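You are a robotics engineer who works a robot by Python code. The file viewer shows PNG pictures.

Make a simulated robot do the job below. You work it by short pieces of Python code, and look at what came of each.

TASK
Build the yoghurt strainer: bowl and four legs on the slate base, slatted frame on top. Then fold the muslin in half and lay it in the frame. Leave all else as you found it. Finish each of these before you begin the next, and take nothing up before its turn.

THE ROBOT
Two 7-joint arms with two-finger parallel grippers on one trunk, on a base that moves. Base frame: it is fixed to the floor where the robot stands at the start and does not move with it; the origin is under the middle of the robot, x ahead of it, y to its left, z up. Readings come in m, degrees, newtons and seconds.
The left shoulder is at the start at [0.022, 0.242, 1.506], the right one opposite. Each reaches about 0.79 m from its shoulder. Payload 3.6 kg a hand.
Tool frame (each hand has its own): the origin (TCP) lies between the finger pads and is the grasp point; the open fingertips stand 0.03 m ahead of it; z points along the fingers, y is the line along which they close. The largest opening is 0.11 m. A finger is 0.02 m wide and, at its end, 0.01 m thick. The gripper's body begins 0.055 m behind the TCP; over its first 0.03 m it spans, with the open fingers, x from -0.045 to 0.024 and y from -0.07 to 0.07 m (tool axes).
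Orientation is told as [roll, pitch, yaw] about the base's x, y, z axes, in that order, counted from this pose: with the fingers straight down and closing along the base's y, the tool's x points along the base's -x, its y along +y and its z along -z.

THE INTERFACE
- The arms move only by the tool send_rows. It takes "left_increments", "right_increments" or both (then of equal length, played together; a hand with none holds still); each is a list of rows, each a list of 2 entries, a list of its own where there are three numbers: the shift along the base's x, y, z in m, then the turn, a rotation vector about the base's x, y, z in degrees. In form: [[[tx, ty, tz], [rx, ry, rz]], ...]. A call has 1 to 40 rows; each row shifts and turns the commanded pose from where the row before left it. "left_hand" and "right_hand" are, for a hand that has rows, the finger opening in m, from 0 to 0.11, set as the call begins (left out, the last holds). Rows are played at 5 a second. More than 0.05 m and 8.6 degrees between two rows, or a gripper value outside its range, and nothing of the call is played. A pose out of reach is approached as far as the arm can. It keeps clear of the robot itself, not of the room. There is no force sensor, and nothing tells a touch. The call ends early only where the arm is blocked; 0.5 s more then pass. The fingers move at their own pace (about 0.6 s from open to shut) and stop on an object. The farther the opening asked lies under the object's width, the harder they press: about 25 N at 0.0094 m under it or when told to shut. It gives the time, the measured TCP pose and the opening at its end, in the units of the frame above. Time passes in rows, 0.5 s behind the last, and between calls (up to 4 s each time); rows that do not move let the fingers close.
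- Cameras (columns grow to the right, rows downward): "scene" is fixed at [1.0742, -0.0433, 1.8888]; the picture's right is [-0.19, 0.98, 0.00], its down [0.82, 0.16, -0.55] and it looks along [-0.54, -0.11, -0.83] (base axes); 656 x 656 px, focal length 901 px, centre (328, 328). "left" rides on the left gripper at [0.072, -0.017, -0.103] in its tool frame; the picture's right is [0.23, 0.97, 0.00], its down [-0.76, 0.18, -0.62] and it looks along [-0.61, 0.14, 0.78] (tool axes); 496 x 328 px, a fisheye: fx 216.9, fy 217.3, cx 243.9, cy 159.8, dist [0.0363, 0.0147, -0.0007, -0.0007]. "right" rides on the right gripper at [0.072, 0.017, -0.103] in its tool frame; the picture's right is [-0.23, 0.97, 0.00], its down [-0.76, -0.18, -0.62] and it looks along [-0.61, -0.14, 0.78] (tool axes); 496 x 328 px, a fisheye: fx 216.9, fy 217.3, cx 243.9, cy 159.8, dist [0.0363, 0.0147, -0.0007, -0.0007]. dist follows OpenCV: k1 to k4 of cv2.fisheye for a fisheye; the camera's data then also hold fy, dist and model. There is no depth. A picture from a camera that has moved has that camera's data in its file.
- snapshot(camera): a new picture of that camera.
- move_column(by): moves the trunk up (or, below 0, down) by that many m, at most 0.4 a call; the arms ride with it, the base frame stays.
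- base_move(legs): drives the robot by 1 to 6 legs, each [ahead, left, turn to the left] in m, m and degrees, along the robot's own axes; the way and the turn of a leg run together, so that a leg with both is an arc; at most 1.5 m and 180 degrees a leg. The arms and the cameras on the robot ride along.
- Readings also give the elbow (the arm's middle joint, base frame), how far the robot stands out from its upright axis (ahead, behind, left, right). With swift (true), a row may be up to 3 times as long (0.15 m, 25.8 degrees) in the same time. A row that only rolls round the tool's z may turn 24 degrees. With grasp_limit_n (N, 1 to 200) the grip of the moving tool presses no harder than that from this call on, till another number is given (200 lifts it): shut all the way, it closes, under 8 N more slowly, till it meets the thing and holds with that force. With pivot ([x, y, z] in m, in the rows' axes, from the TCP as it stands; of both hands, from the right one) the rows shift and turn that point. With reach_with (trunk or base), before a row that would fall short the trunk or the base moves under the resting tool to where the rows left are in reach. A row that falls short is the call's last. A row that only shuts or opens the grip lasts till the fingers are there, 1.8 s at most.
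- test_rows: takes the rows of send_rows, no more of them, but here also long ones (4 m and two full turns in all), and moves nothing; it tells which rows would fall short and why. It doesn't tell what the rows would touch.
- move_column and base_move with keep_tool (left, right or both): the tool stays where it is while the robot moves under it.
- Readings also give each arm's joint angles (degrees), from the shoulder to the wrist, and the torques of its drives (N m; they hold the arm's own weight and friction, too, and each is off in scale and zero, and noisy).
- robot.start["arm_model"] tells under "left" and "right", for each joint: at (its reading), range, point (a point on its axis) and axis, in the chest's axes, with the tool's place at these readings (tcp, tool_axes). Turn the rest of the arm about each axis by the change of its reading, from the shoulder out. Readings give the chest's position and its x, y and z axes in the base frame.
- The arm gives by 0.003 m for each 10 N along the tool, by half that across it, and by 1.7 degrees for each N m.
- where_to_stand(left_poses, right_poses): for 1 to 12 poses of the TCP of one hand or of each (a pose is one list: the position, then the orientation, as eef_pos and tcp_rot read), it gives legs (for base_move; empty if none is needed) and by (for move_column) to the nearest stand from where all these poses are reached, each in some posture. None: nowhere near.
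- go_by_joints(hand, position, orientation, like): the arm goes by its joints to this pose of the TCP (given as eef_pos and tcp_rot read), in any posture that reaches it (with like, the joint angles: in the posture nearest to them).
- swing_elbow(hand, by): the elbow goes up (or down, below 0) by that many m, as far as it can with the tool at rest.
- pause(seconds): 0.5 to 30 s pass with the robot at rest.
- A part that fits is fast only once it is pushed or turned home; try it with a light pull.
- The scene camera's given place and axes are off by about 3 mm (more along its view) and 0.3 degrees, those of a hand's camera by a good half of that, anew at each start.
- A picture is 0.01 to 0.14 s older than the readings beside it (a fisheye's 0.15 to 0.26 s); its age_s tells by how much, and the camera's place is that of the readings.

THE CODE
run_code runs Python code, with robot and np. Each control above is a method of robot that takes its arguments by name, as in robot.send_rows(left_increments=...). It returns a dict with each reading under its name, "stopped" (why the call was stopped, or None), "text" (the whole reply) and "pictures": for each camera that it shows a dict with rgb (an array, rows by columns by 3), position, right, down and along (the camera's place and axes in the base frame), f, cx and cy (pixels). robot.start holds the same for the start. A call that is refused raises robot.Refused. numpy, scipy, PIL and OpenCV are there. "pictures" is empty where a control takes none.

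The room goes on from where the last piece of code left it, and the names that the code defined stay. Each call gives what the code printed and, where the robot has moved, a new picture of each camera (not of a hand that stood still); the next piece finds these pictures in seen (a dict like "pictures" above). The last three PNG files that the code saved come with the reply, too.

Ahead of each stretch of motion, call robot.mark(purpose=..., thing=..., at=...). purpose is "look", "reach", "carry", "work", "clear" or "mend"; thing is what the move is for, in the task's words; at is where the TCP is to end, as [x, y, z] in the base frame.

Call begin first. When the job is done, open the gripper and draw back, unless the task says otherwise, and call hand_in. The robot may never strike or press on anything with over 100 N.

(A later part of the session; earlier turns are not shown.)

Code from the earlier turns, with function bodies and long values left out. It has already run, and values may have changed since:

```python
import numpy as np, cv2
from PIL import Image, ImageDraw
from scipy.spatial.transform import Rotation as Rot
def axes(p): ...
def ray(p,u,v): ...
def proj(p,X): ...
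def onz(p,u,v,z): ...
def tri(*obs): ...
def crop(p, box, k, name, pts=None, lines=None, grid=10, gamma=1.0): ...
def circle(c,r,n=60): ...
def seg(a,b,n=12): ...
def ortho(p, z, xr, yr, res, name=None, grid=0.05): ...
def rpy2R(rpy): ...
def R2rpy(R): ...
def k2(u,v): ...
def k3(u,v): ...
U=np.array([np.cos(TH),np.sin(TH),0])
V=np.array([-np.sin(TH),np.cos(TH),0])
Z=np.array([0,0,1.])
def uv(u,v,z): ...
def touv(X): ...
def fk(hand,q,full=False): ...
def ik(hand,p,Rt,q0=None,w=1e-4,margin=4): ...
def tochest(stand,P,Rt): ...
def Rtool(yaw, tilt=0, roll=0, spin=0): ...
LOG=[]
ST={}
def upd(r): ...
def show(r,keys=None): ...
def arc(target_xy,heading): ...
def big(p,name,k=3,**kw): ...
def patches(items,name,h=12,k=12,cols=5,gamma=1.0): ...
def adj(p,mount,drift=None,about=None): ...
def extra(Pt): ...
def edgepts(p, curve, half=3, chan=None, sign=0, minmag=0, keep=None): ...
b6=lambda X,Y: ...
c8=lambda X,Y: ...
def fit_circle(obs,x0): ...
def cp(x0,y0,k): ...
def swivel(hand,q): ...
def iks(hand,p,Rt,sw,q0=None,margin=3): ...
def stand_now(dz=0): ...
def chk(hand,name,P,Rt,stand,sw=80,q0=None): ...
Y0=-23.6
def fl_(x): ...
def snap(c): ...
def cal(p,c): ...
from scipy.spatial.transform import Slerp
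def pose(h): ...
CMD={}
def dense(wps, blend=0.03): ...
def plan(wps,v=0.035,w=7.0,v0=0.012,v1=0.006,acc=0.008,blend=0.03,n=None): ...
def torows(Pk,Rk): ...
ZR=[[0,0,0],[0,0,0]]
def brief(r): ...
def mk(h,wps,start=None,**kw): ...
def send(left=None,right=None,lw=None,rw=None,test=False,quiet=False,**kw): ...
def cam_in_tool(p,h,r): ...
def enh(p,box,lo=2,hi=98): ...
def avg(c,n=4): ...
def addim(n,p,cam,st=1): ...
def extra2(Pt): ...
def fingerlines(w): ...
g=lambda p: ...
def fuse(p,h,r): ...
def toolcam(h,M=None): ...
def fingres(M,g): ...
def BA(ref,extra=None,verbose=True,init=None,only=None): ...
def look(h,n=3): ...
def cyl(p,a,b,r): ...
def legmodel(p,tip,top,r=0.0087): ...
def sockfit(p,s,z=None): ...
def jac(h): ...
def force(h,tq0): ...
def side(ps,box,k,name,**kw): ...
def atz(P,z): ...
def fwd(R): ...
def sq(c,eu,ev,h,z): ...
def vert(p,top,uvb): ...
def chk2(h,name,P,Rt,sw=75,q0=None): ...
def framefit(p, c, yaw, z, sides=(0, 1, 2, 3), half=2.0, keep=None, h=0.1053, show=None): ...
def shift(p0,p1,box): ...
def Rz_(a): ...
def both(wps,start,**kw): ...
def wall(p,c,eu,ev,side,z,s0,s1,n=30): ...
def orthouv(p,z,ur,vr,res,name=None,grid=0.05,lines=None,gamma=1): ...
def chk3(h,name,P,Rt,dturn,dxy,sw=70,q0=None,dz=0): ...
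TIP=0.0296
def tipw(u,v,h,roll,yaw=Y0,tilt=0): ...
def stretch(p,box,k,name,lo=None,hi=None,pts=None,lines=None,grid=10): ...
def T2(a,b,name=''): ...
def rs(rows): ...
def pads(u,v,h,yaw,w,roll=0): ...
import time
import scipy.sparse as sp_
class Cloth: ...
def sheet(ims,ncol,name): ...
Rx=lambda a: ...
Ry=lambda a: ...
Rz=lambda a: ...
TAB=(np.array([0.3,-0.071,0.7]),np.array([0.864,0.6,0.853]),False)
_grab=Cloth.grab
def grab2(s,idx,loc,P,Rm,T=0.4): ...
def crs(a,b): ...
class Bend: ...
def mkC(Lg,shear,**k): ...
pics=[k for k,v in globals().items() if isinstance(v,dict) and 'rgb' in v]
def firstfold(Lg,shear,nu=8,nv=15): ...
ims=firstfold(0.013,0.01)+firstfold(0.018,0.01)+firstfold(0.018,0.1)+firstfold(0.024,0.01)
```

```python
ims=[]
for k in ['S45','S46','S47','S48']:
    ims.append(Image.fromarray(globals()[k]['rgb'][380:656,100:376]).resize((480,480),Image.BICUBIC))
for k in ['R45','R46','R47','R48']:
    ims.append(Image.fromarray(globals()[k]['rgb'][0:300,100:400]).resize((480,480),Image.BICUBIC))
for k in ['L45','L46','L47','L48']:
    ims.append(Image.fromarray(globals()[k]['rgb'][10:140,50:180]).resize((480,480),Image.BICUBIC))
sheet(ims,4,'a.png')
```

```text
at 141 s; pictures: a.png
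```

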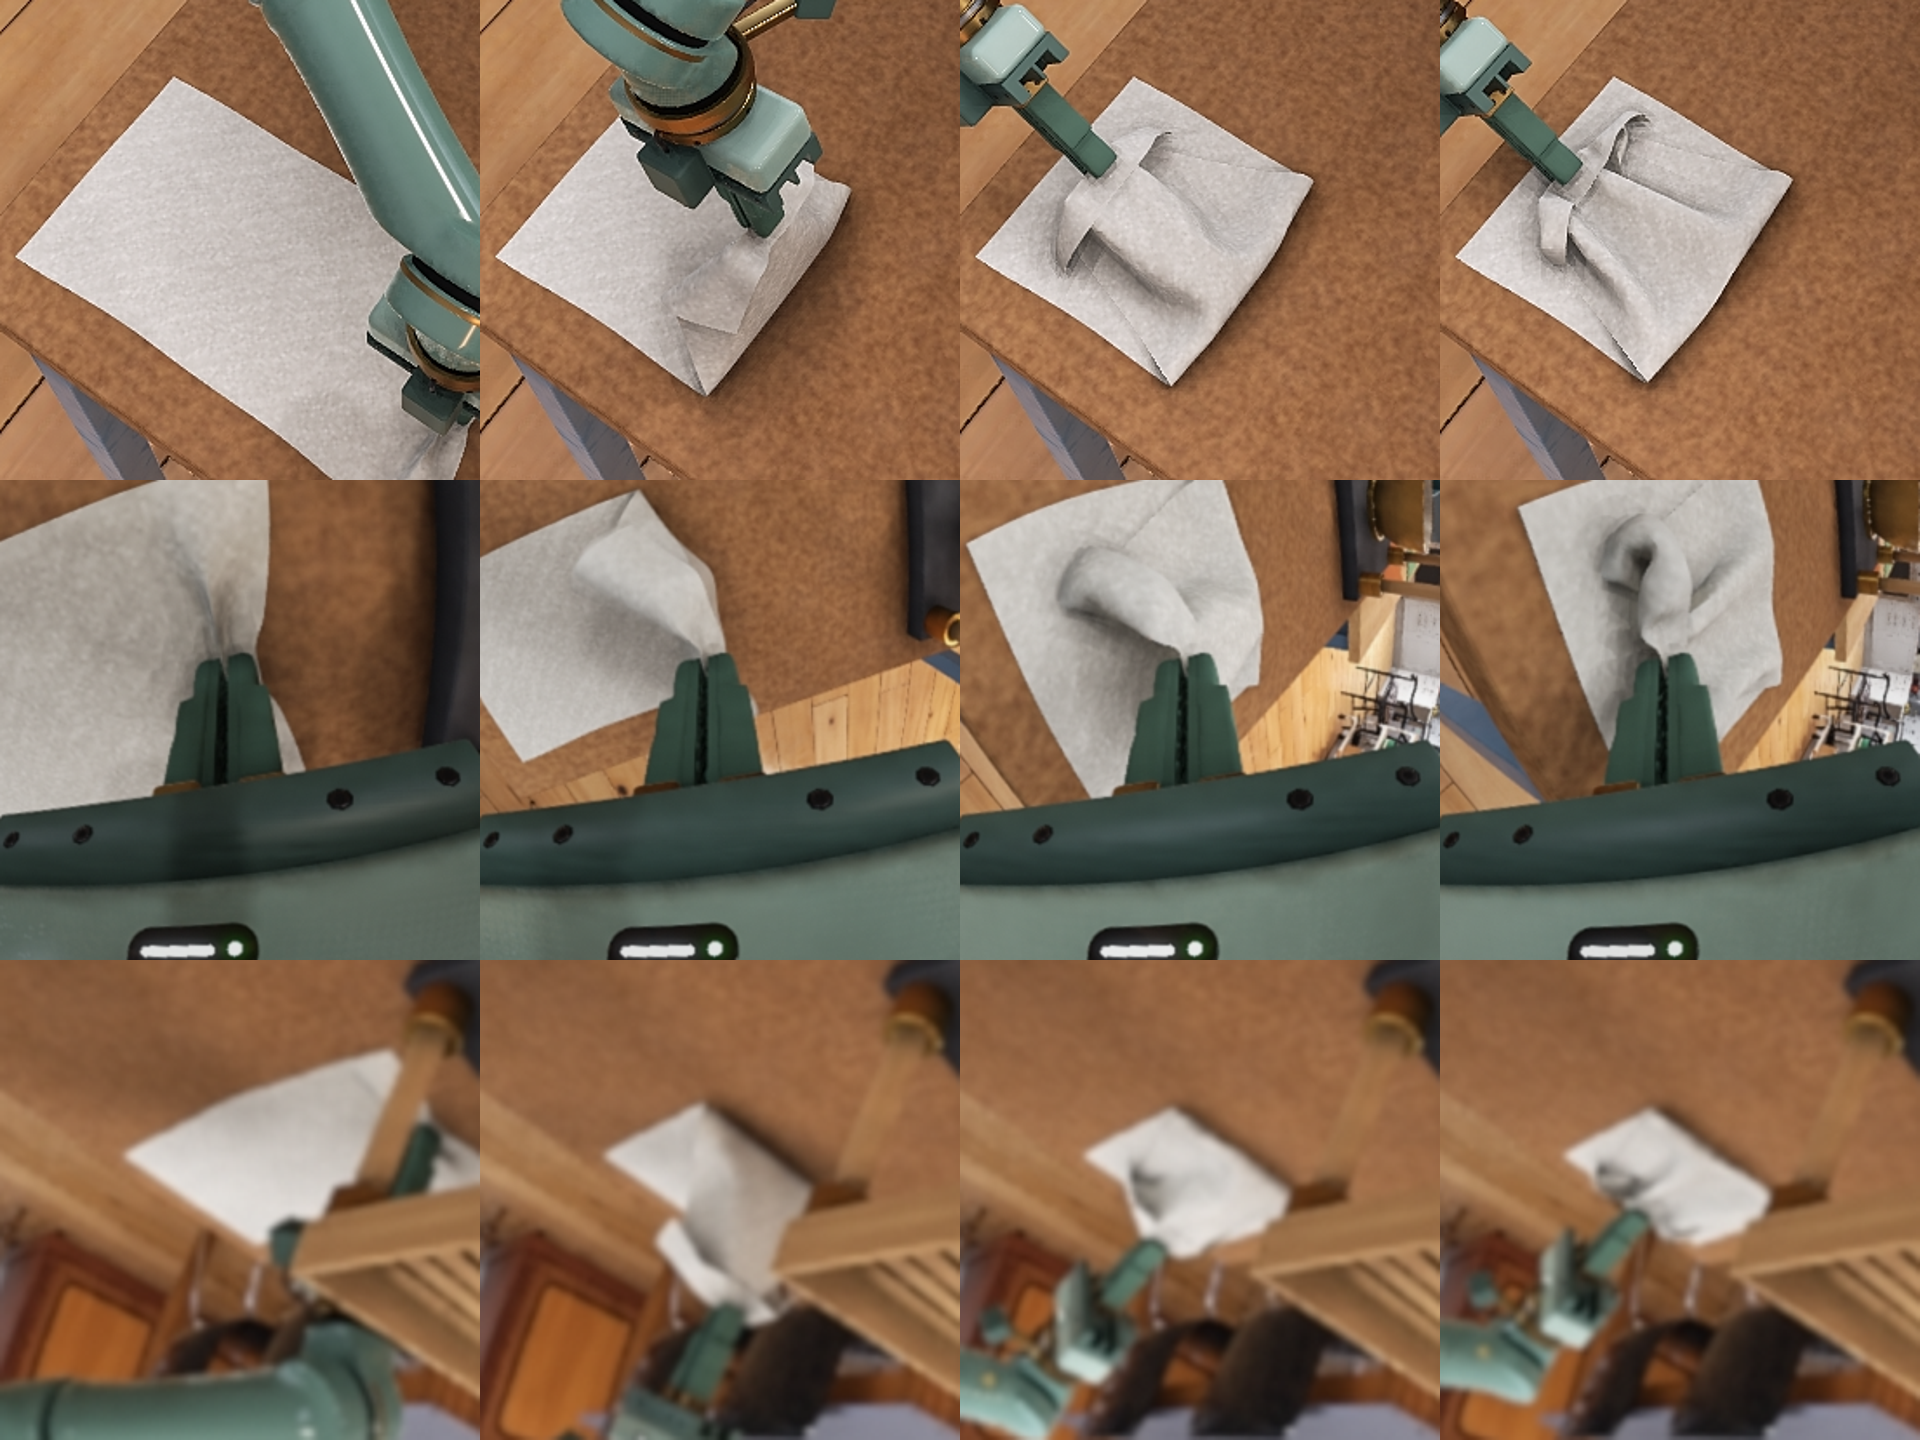

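```python
fu_,fv_=0.7124,0.4748
def frameboxes():
    B=[(np.array([fu_-0.108,fv_-0.108,1.005]),np.array([fu_+0.108,fv_+0.108,1.026]),False)]
    for s in(-1,1):
        B.append((np.array([fu_-0.109,fv_+s*0.1052-0.004,1.0]),np.array([fu_+0.109,fv_+s*0.1052+0.004,1.050]),True))
        B.append((np.array([fu_+s*0.1052-0.004,fv_-0.109,1.0]),np.array([fu_+s*0.1052+0.004,fv_+0.109,1.050]),True))
    return B
def metr(C):
    X=C.x.reshape(C.nu,C.nv,3); m=np.linalg.norm(X-X[:,::-1],axis=2); c=C.nv//2
    return 'mis %.3f/%.3f foldlen %.3f edges %.3f %.3f h %.3f u %.3f %.3f v %.3f %.3f'%(m.mean(),m.max(),np.linalg.norm(X[0,c]-X[-1,c]),np.linalg.norm(X[0,0]-X[-1,0]),np.linalg.norm(X[0,-1]-X[-1,-1]),C.x[:,2].max()-1.026,*(np.percentile(C.x[:,0],[0,100])-fu_),*(np.percentile(C.x[:,1],[0,100])-fv_))
def start(Lg,shear,cols=None,nu=8,nv=15,mu=0.6):
    C=mkC(Lg,shear,nu=nu,nv=nv,mu=mu); C.boxes=[TAB]+frameboxes(); C.fold(0.646,0.126,0.853)
    C.K.th[:]=0; C.K@C.x
    hh=0.342/(nv-1); hu=0.172/(nu-1); c=nv//2; cols=cols or(nu//2-1,nu//2); C.run(0.2)
    idx=[];loc=[]
    for i,x in zip(cols,(-hu/2,hu/2)):
        idx+=[C.I[i,c-1],C.I[i,c],C.I[i,c+1]]; loc+=[[x,0.002,-0.004],[x,0,hh-0.0042],[x,-0.002,-0.004]]
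    C.grab(idx,loc,[0.646+hu*np.mean(cols),0.112,0.859],np.eye(3),0.3); return C
def play(C,path,shots):
    ims=[]
    for k,(P_,R_,T_) in enumerate(path):
        C.move(P_,R_,T_)
        for kk,vw in shots:
            if kk==k: ims.append(C.draw(vw,px=240))
    ims.append(C.draw('top',c=[fu_,fv_,1.03],px=240)); C.release(); C.run(0.6); ims.append(C.draw('top',c=[fu_,fv_,1.03],px=240)); return ims
PA=[([0.732,0.115,0.93],Rx(0),0.6),([0.725,0.17,1.10],Rx(0),0.9),([0.714,0.30,1.24],Rx(15),0.9),([0.7124,0.545,1.23],Rx(25),1.3),([0.7124,0.535,1.185],Rx(25),0.5),([0.7124,0.47,1.11],Rx(40),0.7),([0.7124,0.405,1.04],Rx(50),0.8)]
t0=time.time(); ims=[]
for Lg,sh in((0.016,0.01),(0.02,0.01),(0.02,0.05)):
    C=start(Lg,sh); ims+=play(C,PA,[(0,'top'),(3,'top'),(3,'v'),(3,'u'),(5,'top')]); print(Lg,sh,metr(C),time.time()-t0)
sheet(ims,7,'a.png')
```

```text
0.016 0.01 mis 0.023/0.058 foldlen 0.055 edges 0.087 0.035 h 0.046 u -0.078 0.065 v -0.071 0.094 6.73545241355896
0.02 0.01 mis 0.008/0.062 foldlen 0.172 edges 0.167 0.076 h 0.027 u -0.092 0.082 v -0.085 0.088 13.321009635925293
0.02 0.05 mis 0.025/0.071 foldlen 0.090 edges 0.134 0.060 h 0.046 u -0.076 0.078 v -0.088 0.084 19.64305019378662
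at 141 s; pictures: a.png
```

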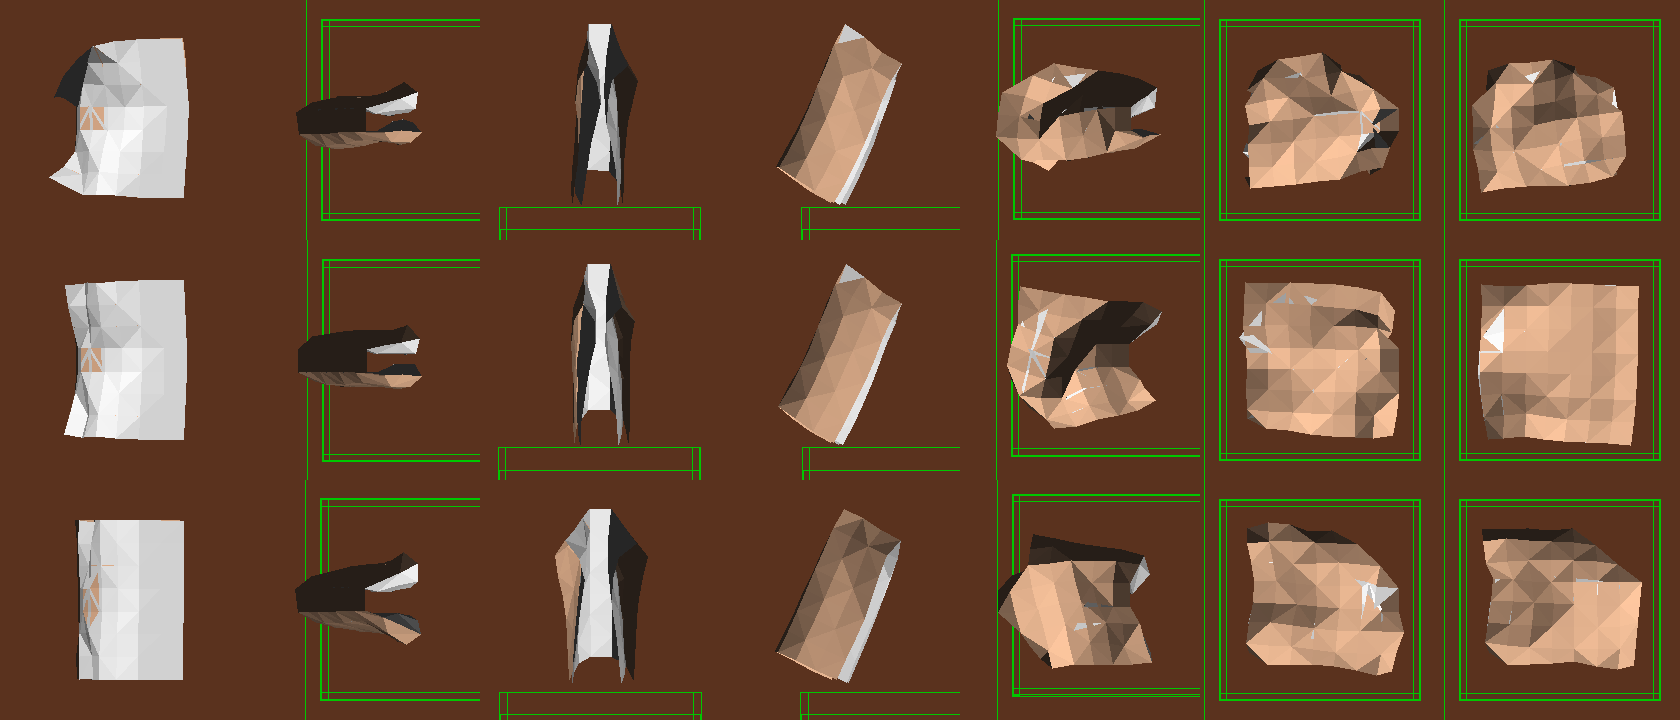

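```python
PA2=[([0.732,0.11,0.93],Rx(-15),0.6),([0.725,0.15,1.10],Rx(-15),0.9),([0.714,0.30,1.24],Rx(0),0.9),([0.7124,0.545,1.23],Rx(15),1.3),([0.7124,0.53,1.175],Rx(20),0.5),([0.7124,0.46,1.10],Rx(40),0.7),([0.7124,0.405,1.04],Rx(50),0.8)]
def PD(sg=1):
    Rh=Rz(45*sg)@Ry(-45); d=Rz(45*sg)@np.array([0,-1,0]); c=np.array([fu_,fv_,0]); f=lambda s,z:c+d*s+[0,0,z]; Rr=lambda r:Rz(45*sg)@Rx(r)@Ry(-45)
    return [([0.795,0.10,0.93],Ry(-20),0.6),([0.75,0.12,1.10],Ry(-45),0.9),([0.70,0.30,1.29],Rz(25*sg)@Ry(-45),0.9),(f(-0.10,1.28),Rr(0),1.3),(f(-0.085,1.235),Rr(10),0.5),(f(0.02,1.13),Rr(35),0.8),(f(0.095,1.05),Rr(55),0.8)]
t0=time.time(); ims=[]
for Lg,sh in((0.016,0.01),(0.02,0.01),(0.02,0.05)):
    C=start(Lg,sh); ims+=play(C,PA2,[(0,'top'),(3,'top'),(3,'v'),(3,'u'),(5,'top')]); print('A2',Lg,sh,metr(C),time.time()-t0)
for Lg,sh in((0.016,0.01),(0.02,0.01),(0.02,0.05)):
    C=start(Lg,sh,cols=(6,7)); ims+=play(C,PD(),[(0,'top'),(3,'top'),(3,'v'),(3,'u'),(5,'top')]); print('D',Lg,sh,metr(C),time.time()-t0)
sheet(ims,7,'a.png')
```

```text
A2 0.016 0.01 mis 0.031/0.101 foldlen 0.102 edges 0.129 0.041 h 0.031 u -0.084 0.081 v -0.091 0.083 6.892839431762695
A2 0.02 0.01 mis 0.009/0.042 foldlen 0.151 edges 0.153 0.107 h 0.027 u -0.089 0.076 v -0.091 0.089 13.63012146949768
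A2 0.02 0.05 mis 0.022/0.090 foldlen 0.168 edges 0.142 0.051 h 0.044 u -0.089 0.087 v -0.081 0.080 20.39216375350952
D 0.016 0.01 mis 0.022/0.037 foldlen 0.170 edges 0.168 0.166 h 0.024 u -0.094 0.100 v -0.100 0.072 29.168010473251343
D 0.02 0.01 mis 0.027/0.050 foldlen 0.170 edges 0.172 0.171 h 0.024 u -0.101 0.101 v -0.101 0.081 38.08548164367676
D 0.02 0.05 mis 0.012/0.019 foldlen 0.169 edges 0.171 0.170 h 0.028 u -0.084 0.101 v -0.102 0.070 48.64244866371155
at 141 s; pictures: a.png
```

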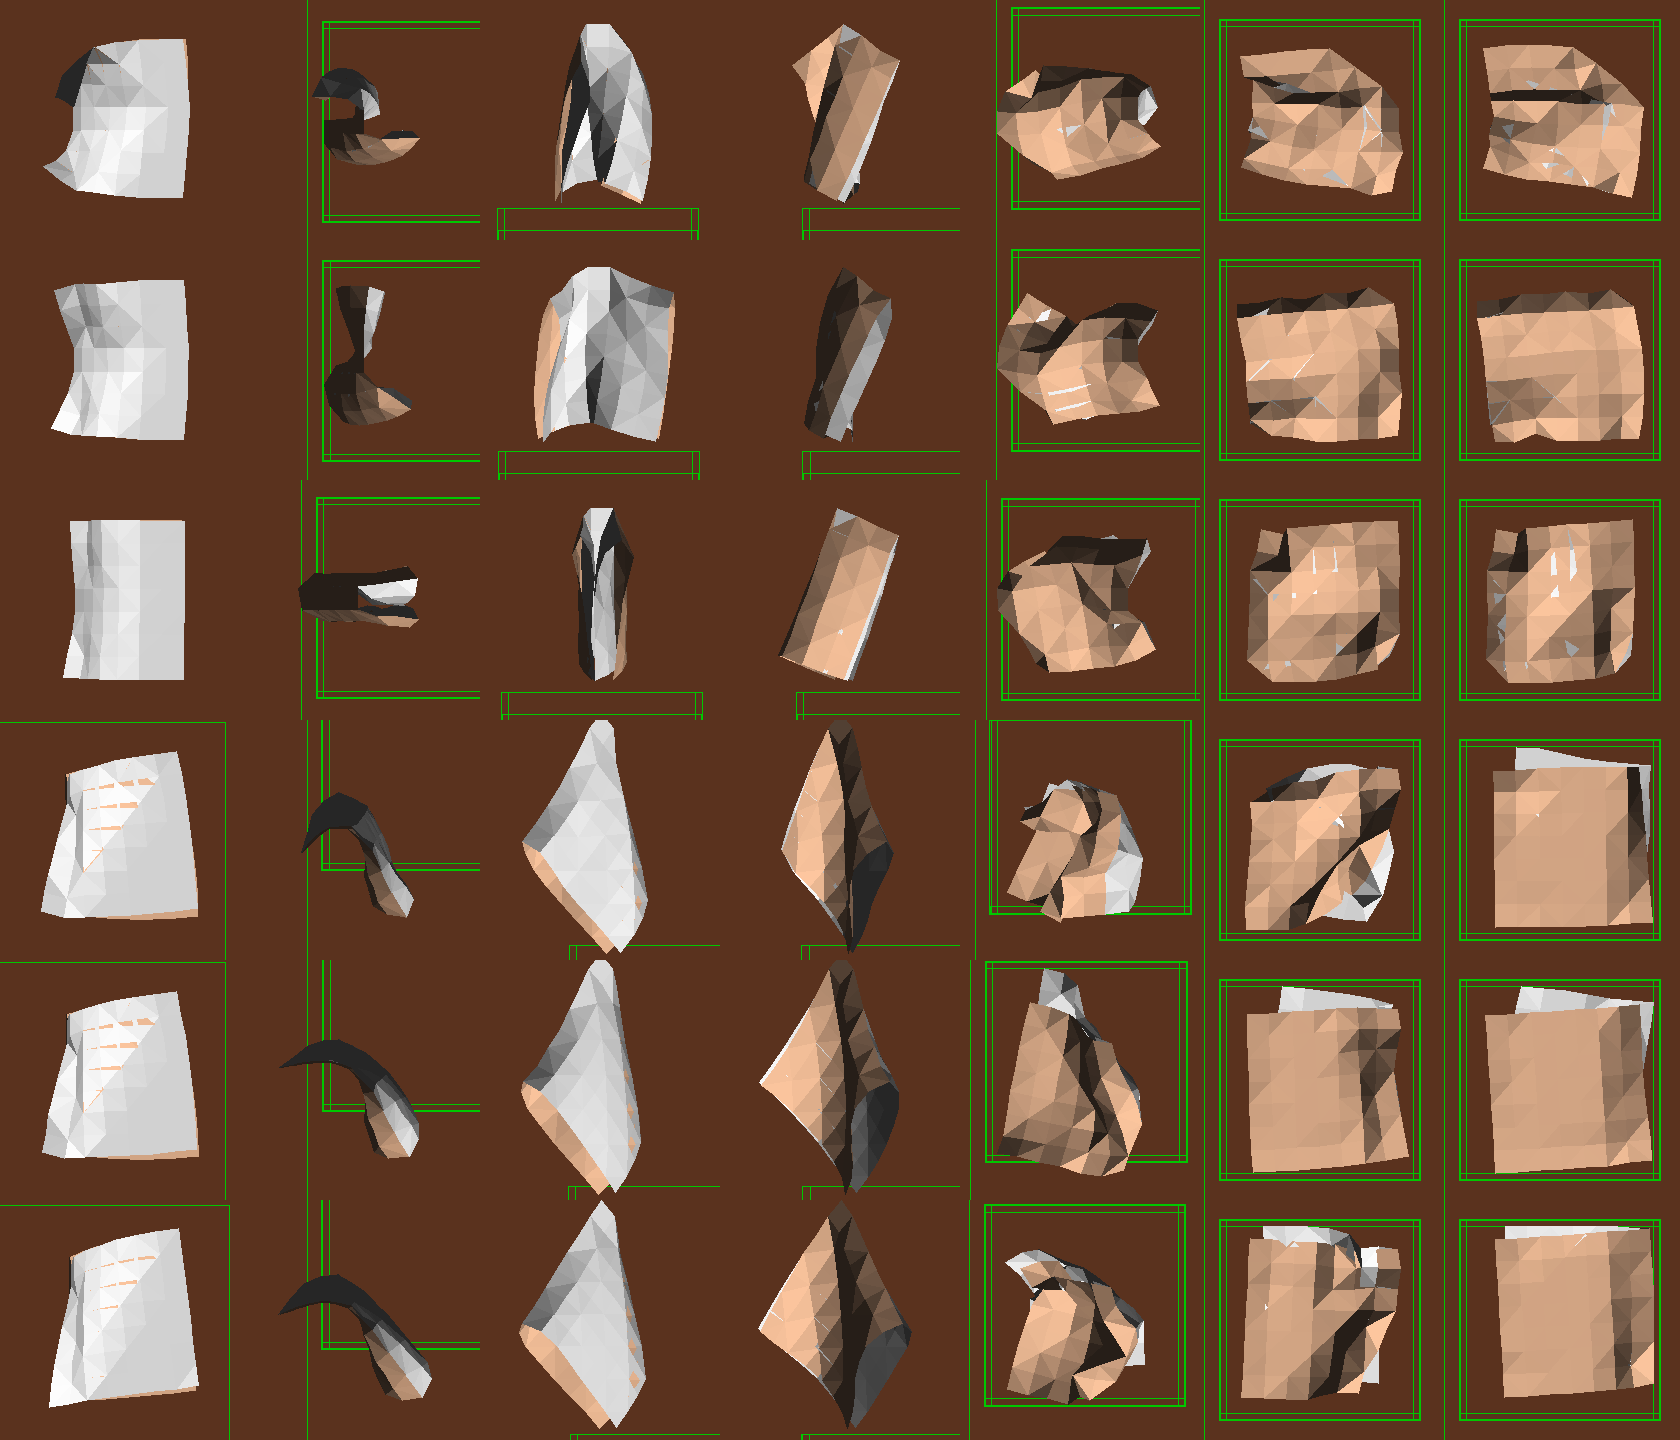

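```python
import copy
dD=np.array([-1,1,0])/np.sqrt(2)   # toward the near-left corner
fD=lambda s,z,l=0:np.array([fu_,fv_,z])+dD*s+np.array([1,1,0])/np.sqrt(2)*l
RD=lambda r,t=45:Rz(45)@Rx(r)@Ry(-t)
def spl(C,path,vel=0.16):
    # smooth pass through the way points
    Ps=np.array([C.P]+[p[0] for p in path]); Rs=Rot.from_matrix([C.R]+[p[1] for p in path]); tt=np.r_[0,np.cumsum([p[2] for p in path])]
    from scipy.interpolate import PchipInterpolator
    t=np.arange(0,tt[-1],0.001); X=PchipInterpolator(tt,Ps)(t); RR=Slerp(tt,Rs)(t).as_matrix(); out=[]; k=1
    for a,x,r in zip(t,X,RR):
        C.pin=(C.idx,x+C.loc@r.T); C.step()
        if a>=tt[k]-0.0015: out.append(C.x.copy()); k=min(k+1,len(tt)-1)
    C.P,C.R=Ps[-1],path[-1][1]; return out
def show(C,xs,spec):
    x=C.x; ims=[]
    for k,vw in spec:
        C.x=xs[k]; ims.append(C.draw(vw,px=240,half=0.15))
    C.x=x; ims.append(C.draw('top',c=[fu_,fv_,1.03],px=240)); C.release(); C.run(0.6); ims.append(C.draw('top',c=[fu_,fv_,1.03],px=240)); return ims
V2T=[([0.803,0.115,0.92],Ry(-15),0.6),([0.80,0.15,1.05],Rz(15)@Ry(-40),0.7),([0.85,0.27,1.13],RD(0),0.8),(fD(-0.15,1.11),RD(-15),0.7),(fD(-0.03,1.08),RD(-40),0.8),(fD(0.07,1.062),RD(-55),0.7),(fD(0.108,1.055),RD(-58),0.5)]
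SETS=[(0.016,0.01,8,15),(0.02,0.01,8,15),(0.02,0.05,8,15),(0.017,0.02,10,19)]
t0=time.time(); ims=[]
for Lg,sh,nu,nv in SETS:
    C=start(Lg,sh,cols=(nu-2,nu-1),nu=nu,nv=nv); xs=spl(C,V2T); ims+=show(C,xs,[(1,'top'),(2,'top'),(3,'top'),(4,'top'),(5,'top')]); print('V2T',Lg,sh,metr(C),round(time.time()-t0))
sheet(ims,7,'a.png')
```

```text
V2T 0.016 0.01 mis 0.016/0.028 foldlen 0.172 edges 0.171 0.172 h 0.008 u -0.099 0.076 v -0.099 0.101 6
V2T 0.02 0.01 mis 0.015/0.026 foldlen 0.172 edges 0.171 0.172 h 0.009 u -0.099 0.080 v -0.096 0.101 12
V2T 0.02 0.05 mis 0.004/0.006 foldlen 0.172 edges 0.172 0.172 h 0.006 u -0.101 0.074 v -0.081 0.097 19
V2T 0.017 0.02 mis 0.017/0.028 foldlen 0.172 edges 0.171 0.172 h 0.011 u -0.093 0.082 v -0.100 0.099 27
at 141 s; pictures: a.png
```

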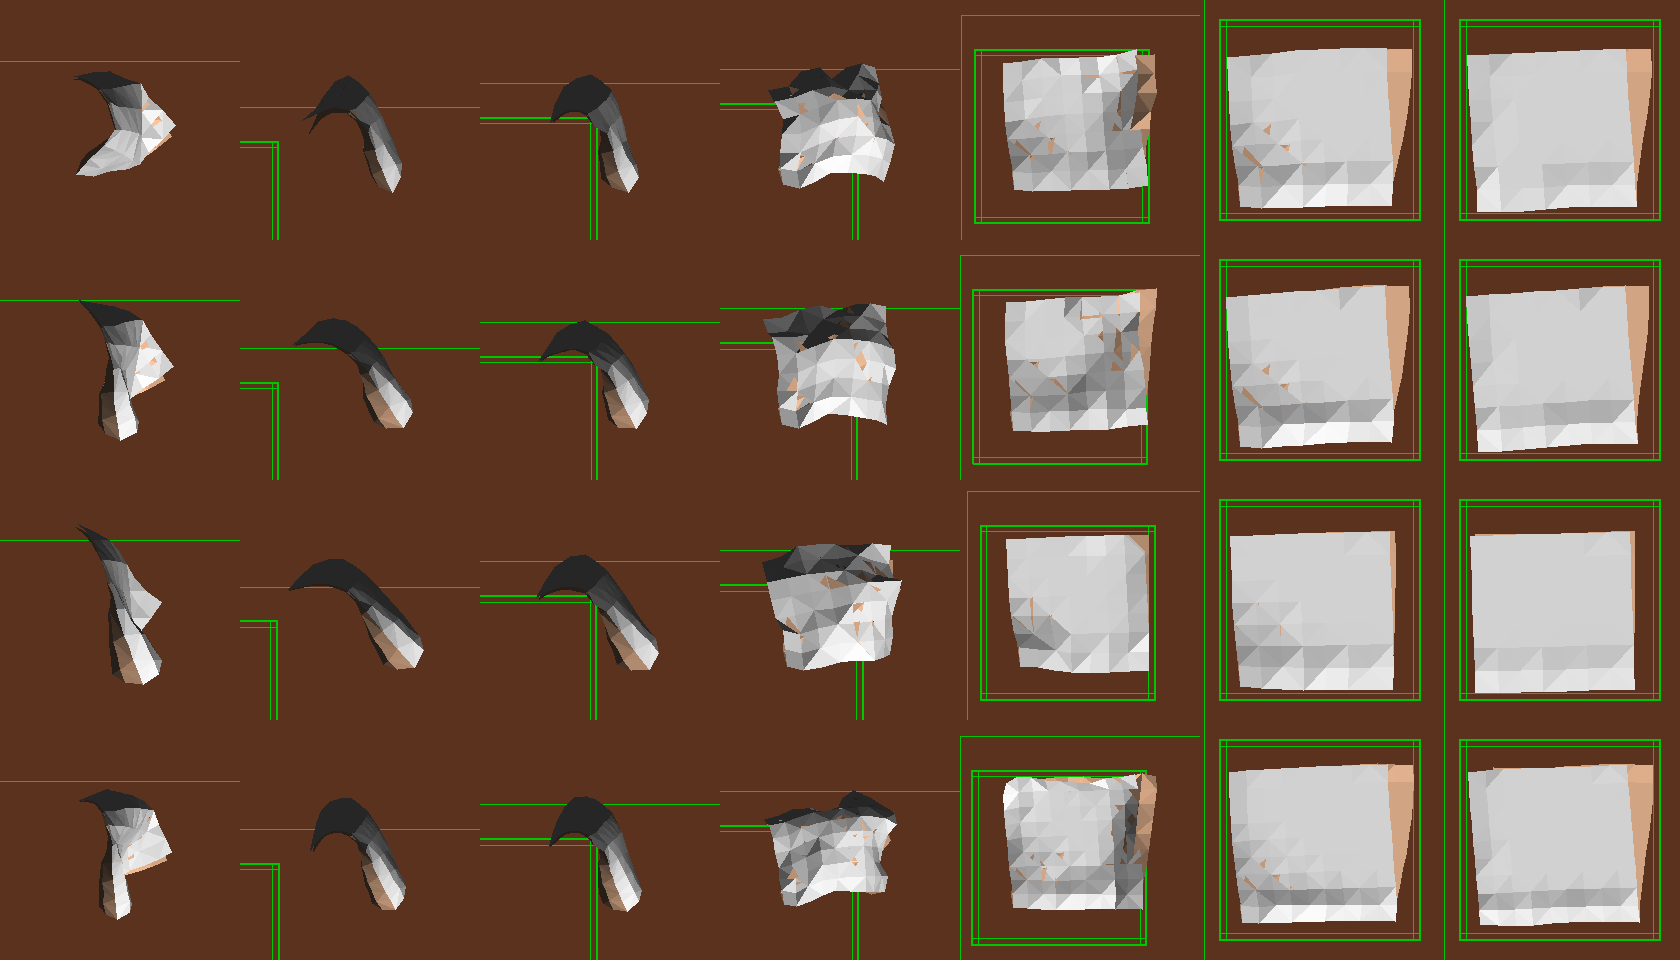

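```python
def VP(zs=(1.11,1.085,1.068,1.056),rl=(-10,-22,-30,-32),t=45,l=0):
    return [([0.803,0.115,0.92],Ry(-15),0.6),([0.80,0.15,1.05],Rz(15)@Ry(-t+5),0.7),([0.85,0.27,zs[0]+0.02],RD(0,t),0.8),(fD(-0.15,zs[0],l),RD(rl[0],t),0.7),(fD(-0.03,zs[1],l),RD(rl[1],t),0.8),(fD(0.07,zs[2],l/2),RD(rl[2],t),0.7),(fD(0.108,zs[3]),RD(rl[3],t),0.5)]
t0=time.time(); ims=[]
for nm,pth in (('low',VP()),('high',VP(zs=(1.19,1.14,1.085,1.056))),('t30',VP(t=30))):
  for Lg,sh,nu,nv,mu in [(0.016,0.01,8,15,0.6),(0.02,0.01,8,15,0.9),(0.017,0.02,10,19,0.6)]:
    C=start(Lg,sh,cols=(nu-2,nu-1),nu=nu,nv=nv,mu=mu); xs=spl(C,pth); ims+=show(C,xs,[]); print(nm,Lg,sh,metr(C),round(time.time()-t0))
sheet(ims,6,'a.png')
```

```text
low 0.016 0.01 mis 0.013/0.023 foldlen 0.172 edges 0.170 0.171 h 0.020 u -0.101 0.077 v -0.096 0.091 6
low 0.02 0.01 mis 0.018/0.033 foldlen 0.171 edges 0.170 0.172 h 0.010 u -0.100 0.078 v -0.101 0.101 12
low 0.017 0.02 mis 0.016/0.028 foldlen 0.172 edges 0.172 0.172 h 0.011 u -0.094 0.081 v -0.099 0.100 21
high 0.016 0.01 mis 0.009/0.017 foldlen 0.172 edges 0.171 0.171 h 0.007 u -0.101 0.078 v -0.091 0.098 27
high 0.02 0.01 mis 0.012/0.020 foldlen 0.171 edges 0.172 0.172 h 0.015 u -0.101 0.089 v -0.089 0.101 33
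high 0.017 0.02 mis 0.015/0.030 foldlen 0.172 edges 0.172 0.172 h 0.019 u -0.094 0.085 v -0.098 0.088 41
t30 0.016 0.01 mis 0.011/0.019 foldlen 0.171 edges 0.167 0.172 h 0.014 u -0.101 0.072 v -0.096 0.095 47
t30 0.02 0.01 mis 0.023/0.042 foldlen 0.167 edges 0.162 0.172 h 0.028 u -0.101 0.070 v -0.104 0.096 54
t30 0.017 0.02 mis 0.015/0.025 foldlen 0.172 edges 0.167 0.172 h 0.013 u -0.101 0.073 v -0.101 0.090 62
at 141 s; pictures: a.png
```

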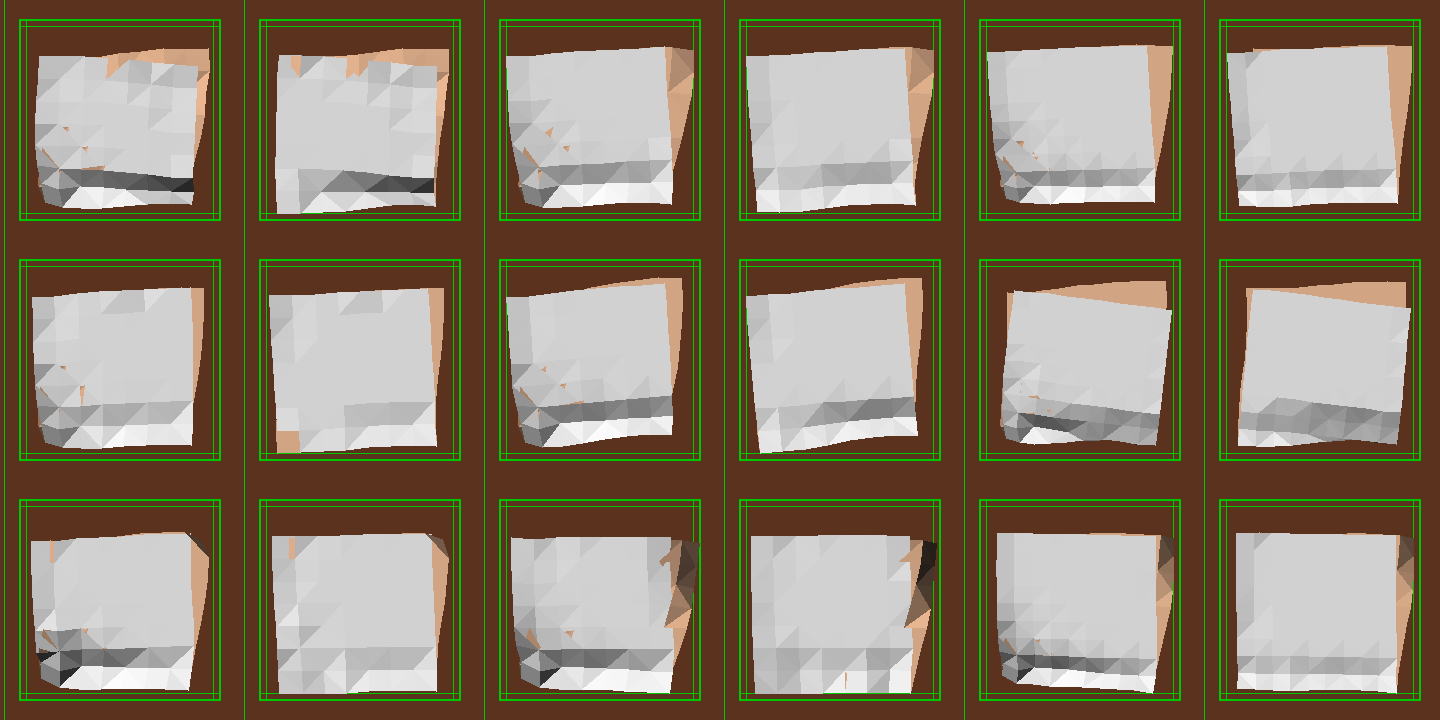

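```python
MU=np.c_[U,V,Z]
def H_(tip,Rs):
    Rb_=MU@Rs@MU.T@Rtool(Y0); return (MU@np.array(tip,float)-Rb_[:,2]*TIP,Rb_)
pth=[([0.806,0.114,0.853],np.eye(3),0)]+VP(zs=(1.17,1.125,1.08,1.056))
WP=[H_(p[0],p[1]) for p in pth]
for i,(a,b) in enumerate(WP): chk2('right',str(i),a,b)
def handpts(P_,R_,w=0.002):
    pts=[]
    def box(x,y,z): 
        for a in np.linspace(*x,4):
            for b in np.linspace(*y,7):
                for c in np.linspace(*z,7): pts.append([a,b,c])
    box((-.01,.01),(-w/2-.011,w/2+.011),(0,TIP)); box((-.011,.011),(-w/2-.018,w/2+.018),(-.055,0)); box((-.045,.026),(-.07,.07),(-.125,-.055)); box((.05,.095),(-.005,.04),(-.135,-.085)); box((-.05,.05),(-.05,.05),(-.24,-.125))
    return (P_+np.array(pts)@R_.T)@MU
def clear(P_,R_,w=0.002):
    Q=handpts(P_,R_,w); out=[]
    for lo,hi,t in frameboxes():
        d=np.linalg.norm(np.maximum(np.maximum(lo-Q,Q-hi),0),axis=1); out.append(d.min())
    return round(min(out),4)
rows=mk('right',[(a,b,0.04) for a,b in WP[1:]],start=WP[0],v=0.03,w=6)
Pq,Rq=WP[0]; cl=[]
for a,b in rows:
    Pq=Pq+np.array(a); Rq=Rot.from_rotvec(b,degrees=True).as_matrix()@Rq; cl.append(clear(Pq,Rq))
print(len(rows),cl); print(clear(*WP[-1],w=0.02))
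rs(rows)
r0=mk('right',[WP[0]],n=1)
def squeeze(rows,k):
    out=[]
    for i in range(0,len(rows),k):
        g=rows[i:i+k]; Rr=Rot.identity()
        for a,b in g: Rr=Rot.from_rotvec(b,degrees=True)*Rr
        out.append([list(np.sum([a for a,b in g],0)),list(Rr.as_rotvec(degrees=True))])
    return out
tr=r0+squeeze(rows,2)
print(robot.test_rows(right_increments=tr)['text'])
```

```text
0          err  0.0 q [ 39.  56. -43.  64.  93. -91.  62.] sw 75 elbow [ 0.56 -0.02  1.15] wrist [0.81 0.11 1.07] d 0.541
1          err  0.0 q [ 23.  65. -27.  91.  81. -90.  77.] sw 75 elbow [ 0.54 -0.08  1.17] wrist [0.75 0.11 1.13] d 0.463
2          err  0.0 q [ -2.  72.   2. 118.  66. -82.  76.] sw 75 elbow [ 0.51 -0.13  1.2 ] wrist [0.66 0.11 1.22] d 0.359
3          err  0.0 q [ 76.  73. -59.  99.  94. -72.  38.] sw 75 elbow [ 0.58 -0.07  1.28] wrist [0.74 0.16 1.35] d 0.434
4          err  0.0 q [ 78.  58. -64. 103.  77. -84.  57.] sw 75 elbow [0.61 0.01 1.26] wrist [0.69 0.28 1.32] d 0.419
5          err  0.0 q [  75.   40.  -71.  109.   65. -107.   79.] sw 75 elbow [0.62 0.1  1.22] wrist [0.58 0.38 1.27] d 0.396
6          err  0.0 q [  73.   21.  -79.  102.   61. -122.   91.] sw 75 elbow [0.59 0.2  1.19] wrist [0.5  0.47 1.21] d 0.424
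7          err  0.0 q [  71.   14.  -83.   96.   58. -124.   94.] sw 75 elbow [0.57 0.23 1.18] wrist [0.47 0.5  1.19] d 0.445
29 [np.float64(0.1814), np.float64(0.1811), np.float64(0.1792), np.float64(0.1754), np.float64(0.1701), np.float64(0.1682), np.float64(0.1698), np.float64(0.17), np.float64(0.1703), np.float64(0.171), np.float64(0.1627), np.float64(0.1571), np.float64(0.1553), np.float64(0.1544), np.float64(0.1454), np.float64(0.13), np.float64(0.1175), np.float64(0.1083), np.float64(0.1006), np.float64(0.096), np.float64(0.0901), np.float64(0.0769), np.float64(0.0662), np.float64(0.0616), np.float64(0.0564), np.float64(0.0393), np.float64(0.0221), np.float64(0.0122), np.float64(0.0047)]
0.0
29 [(np.float64(13.9), np.float64(3.1)), (np.float64(20.7), np.float64(4.6)), (np.float64(28.1), np.float64(5.6)), (np.float64(23.0), np.float64(5.4)), (np.float64(24.4), np.float64(5.9)), (np.float64(25.9), np.float64(5.9)), (np.float64(25.9), np.float64(5.9)), (np.float64(27.2), np.float64(5.9)), (np.float64(29.1), np.float64(5.3)), (np.float64(29.3), np.float64(5.0)), (np.float64(29.3), np.float64(4.8)), (np.float64(29.3), np.float64(4.8)), (np.float64(29.3), np.float64(4.8)), (np.float64(27.4), np.float64(5.6)), (np.float64(27.8), np.float64(2.6)), (np.float64(29.2), np.float64(2.7)), (np.float64(29.3), np.float64(2.7)), (np.float64(29.3), np.float64(2.6)), (np.float64(29.3), np.float64(2.9)), (np.float64(29.3), np.float64(2.7)), (np.float64(29.3), np.float64(2.7)), (np.float64(29.3), np.float64(2.7)), (np.float64(29.3), np.float64(2.2)), (np.float64(29.3), np.float64(2.1)), (np.float64(29.3), np.float64(2.1)), (np.float64(29.3), np.float64(2.4)), (np.float64(24.9), np.float64(1.0)), (np.float64(17.3), np.float64(0.8)), (np.float64(9.7), np.float64(0.4))]
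every row is in reach
at 141 s; pictures: scene
```

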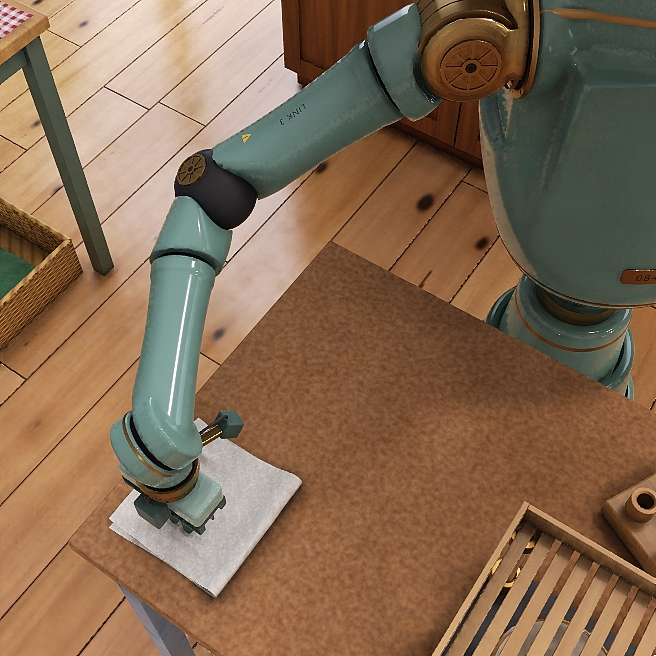

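```python
Pq,Rq=CMD['right']
Ph,Rh=tipw(0.806,0.114,0.027,0)
rows=mk('right',[(Pq+Z*0.026,Rh,0.012),(Ph,Rh)],v=0.025,v0=0.006)
rs(rows)
robot.mark(purpose='reach',thing='muslin',at=list(tipw(0.806,0.114,0.001,0)[0]))
r=send(right=rows)
ps=look('scene'); pr=look('right',4); R57,S57=pr,ps
orthouv(ps,0.852,(0.62,0.86),(-0.09,0.17),0.00022,'b.png',grid=0.02,gamma=1.6)
stretch(pr,(130,20,360,190),6,'c.png',lo=30,hi=220,lines=pads(0.806,0.114,0.001,Y0,0.028))
```

```text
7 [(np.float64(8.8), np.float64(0.0)), (np.float64(15.0), np.float64(0.0)), (np.float64(21.2), np.float64(0.0)), (np.float64(22.8), np.float64(0.0)), (np.float64(21.6), np.float64(0.0)), (np.float64(15.5), np.float64(0.0)), (np.float64(8.8), np.float64(0.0))]
t 143.1 stopped: None
  ! right joints allow a turn about the tool's z of: [100.0, -230.0]
left uvz [0.5226 0.6187 1.1605] rot [-0.2, -39.9, -53.4] w 0.0336 dev mm [-0.3 -1.   0.3] deg [-0.1 -0.2 -0. ] 
    q [76.5, 32.3, -64.0, 97.3, 105.0, -80.8, 15.7] tq [16.98, -1.24, 6.88, -0.31, -0.04, 0.64, -0.13] elbow [0.15 0.76 1.22] sw 69
right uvz [0.8059 0.1153 0.9085] rot [-0.4, 0.1, -23.7] w 0.0113 dev mm [-0.1  1.2 -0.1] deg [-0.3  0.3 -0.1] 
    q [31.3, 49.6, -19.3, 68.1, 86.8, -108.4, 66.8] tq [10.38, 12.64, 4.83, 5.18, -0.13, 0.27, 0.06] elbow [ 0.55 -0.02  1.12] sw 56
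at 143 s; pictures: scene, right, b.png, c.png
```

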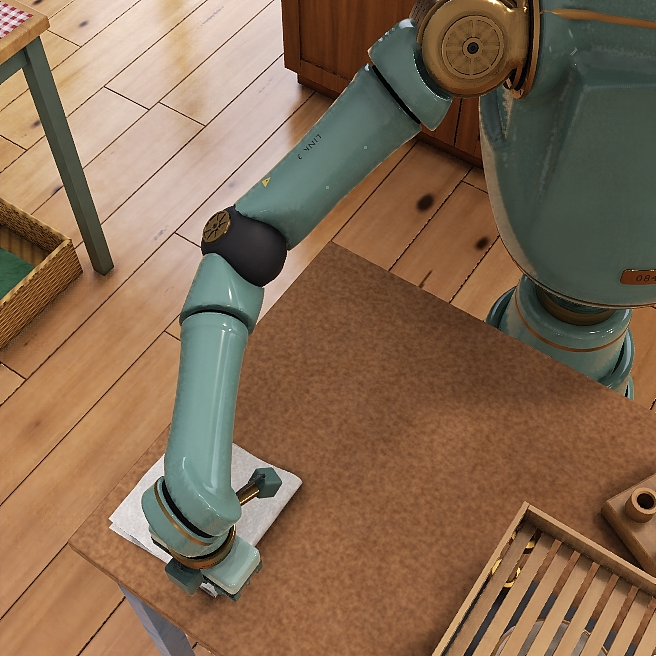

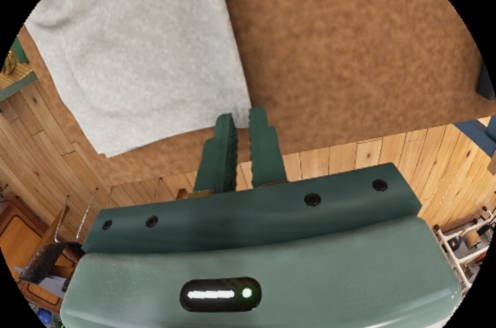

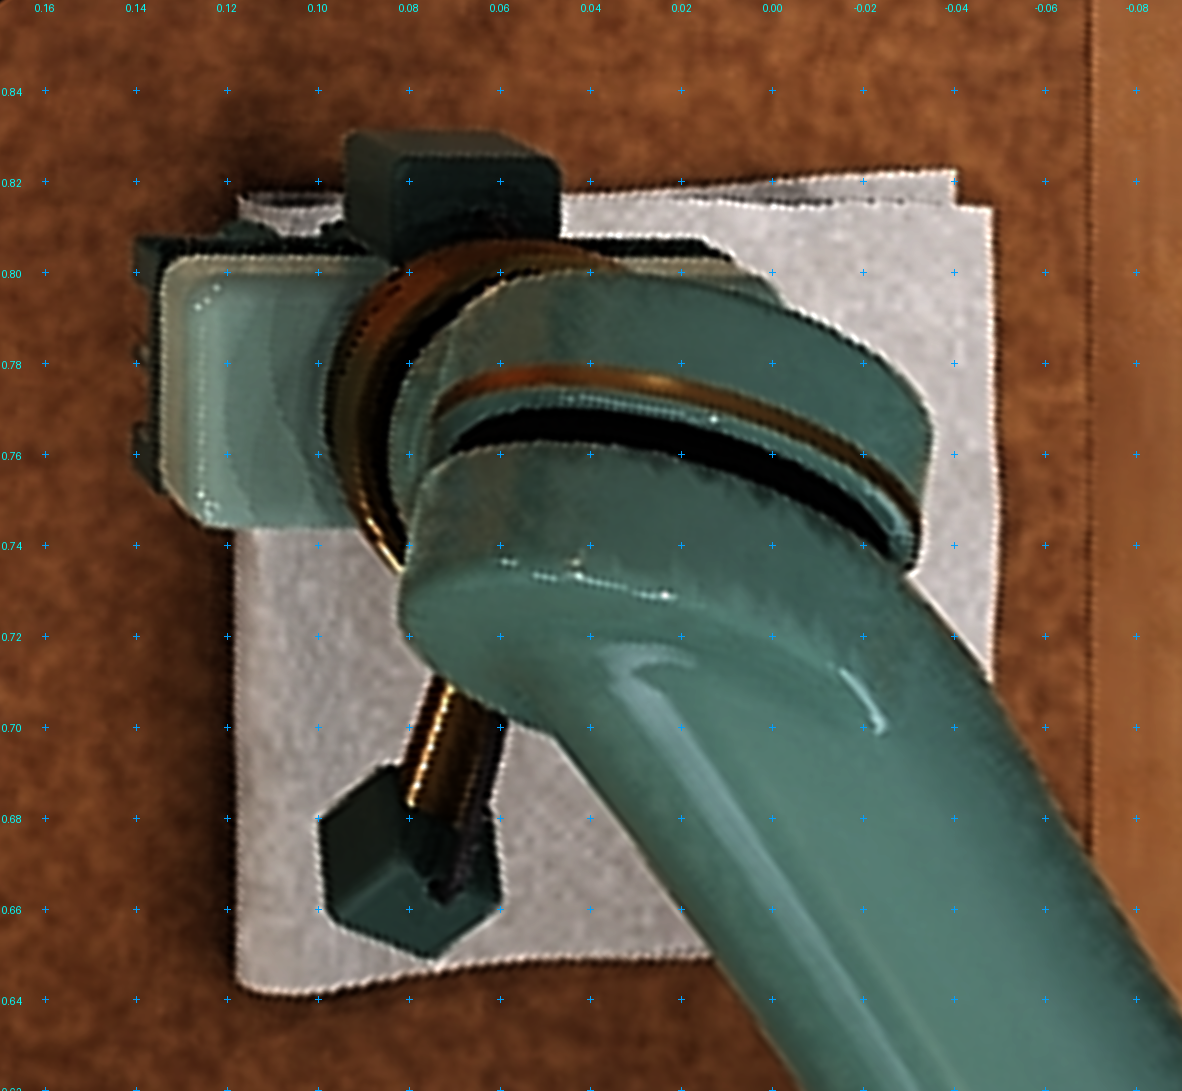

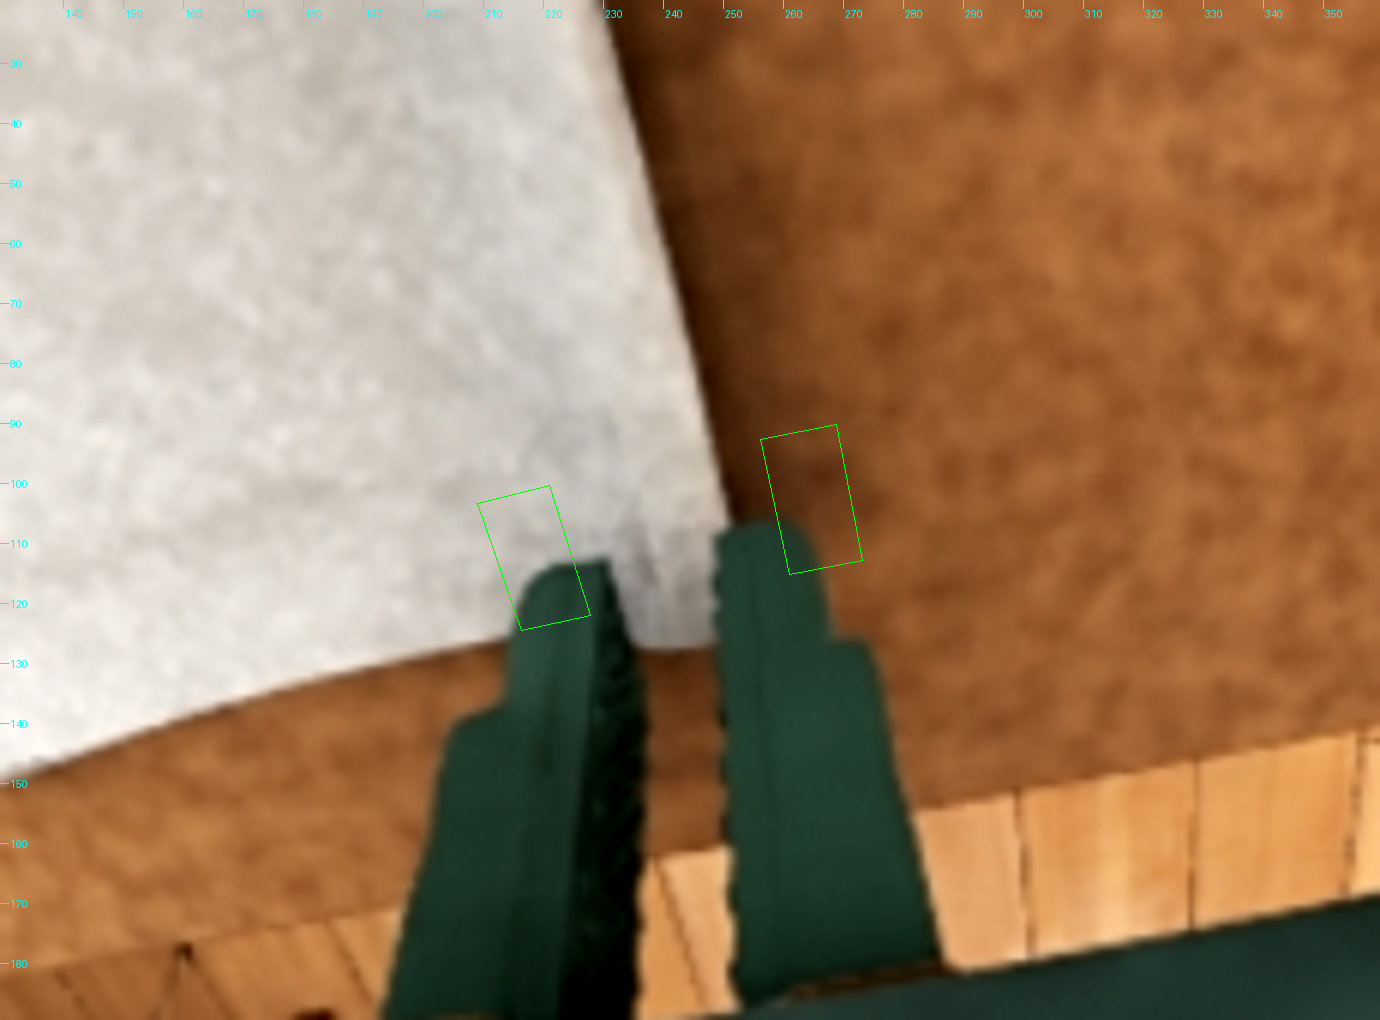

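```python
tq0=np.array(ST['right_joint torques'])
Pg=uv(0.8062,0.1125,0.8815)
rows=mk('right',[(Pg,Rtool(Y0))],v=0.012,v0=0.008,v1=0.002,acc=0.005)
rs(rows)
robot.mark(purpose='reach',thing='muslin',at=list(Pg))
r=send(right=rows,rw=0.028)
print(force('right',tq0))
pr0=look('right',2)
if pose('right')[0][2]<0.8845:
    r=send(right=[[list(-0.001*V),[0,0,0]]]*4+[ZR]*2,rw=0.0,grasp_limit_n=7.5)
    print(force('right',tq0))
ps=look('scene'); pr=look('right',4)
orthouv(ps,0.852,(0.62,0.86),(-0.09,0.17),0.00022,'b.png',grid=0.02,gamma=1.6)
stretch(pr0,(130,20,360,190),5,'a.png',lo=30,hi=220)
stretch(pr,(130,20,360,190),6,'c.png',lo=30,hi=220)
```

```text
4 [(np.float64(8.1), np.float64(0.0)), (np.float64(9.3), np.float64(0.0)), (np.float64(6.5), np.float64(0.0)), (np.float64(3.2), np.float64(0.0))]
t 144.3 stopped: None
  ! right joints allow a turn about the tool's z of: [110.0, -230.0]
left uvz [0.5222 0.6188 1.1605] rot [-0.2, -39.9, -53.4] w 0.0336 dev mm [-0.7 -0.9  0.3] deg [-0.1 -0.2 -0. ] 
    q [76.5, 32.3, -64.0, 97.3, 105.0, -80.8, 15.7] tq [17.08, -1.01, 6.82, -0.16, -0.07, 0.67, -0.1] elbow [0.15 0.76 1.22] sw 69
right uvz [0.8064 0.1157 0.8809] rot [-0.5, 0.1, -23.7] w 0.0275 dev mm [ 0.2  3.2 -0.6] deg [-0.4  0.3 -0.1] 
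    q [31.1, 47.4, -19.8, 63.6, 82.7, -103.4, 62.3] tq [9.71, 10.95, 3.89, 4.0, -0.19, 0.21, 0.02] elbow [ 0.55 -0.01  1.11] sw 55
[ 0.6  0.4 -4.1]
t 147.0 stopped: None
  ! right joints allow a turn about the tool's z of: [110.0, -230.0]
left uvz [0.5225 0.6189 1.1603] rot [-0.2, -39.9, -53.4] w 0.0336 dev mm [-0.4 -0.8  0.1] deg [-0.1 -0.2 -0. ] 
    q [76.5, 32.3, -64.0, 97.3, 105.0, -80.8, 15.7] tq [17.42, -1.09, 6.87, -0.34, -0.07, 0.65, -0.11] elbow [0.15 0.76 1.22] sw 69
right uvz [0.8057 0.1102 0.882 ] rot [-0.1, 0.0, -23.6] w 0.007 dev mm [-0.5  1.7  0.5] deg [-0.1  0.  -0. ] 
    q [30.6, 47.9, -19.5, 63.8, 83.0, -103.0, 61.9] tq [9.08, 12.28, 3.91, 3.73, -0.3, -0.42, 0.04] elbow [ 0.55 -0.01  1.11] sw 56
[-2.8 -2.2 -1.3]
at 147 s; pictures: scene, right, b.png, a.png, c.png
```

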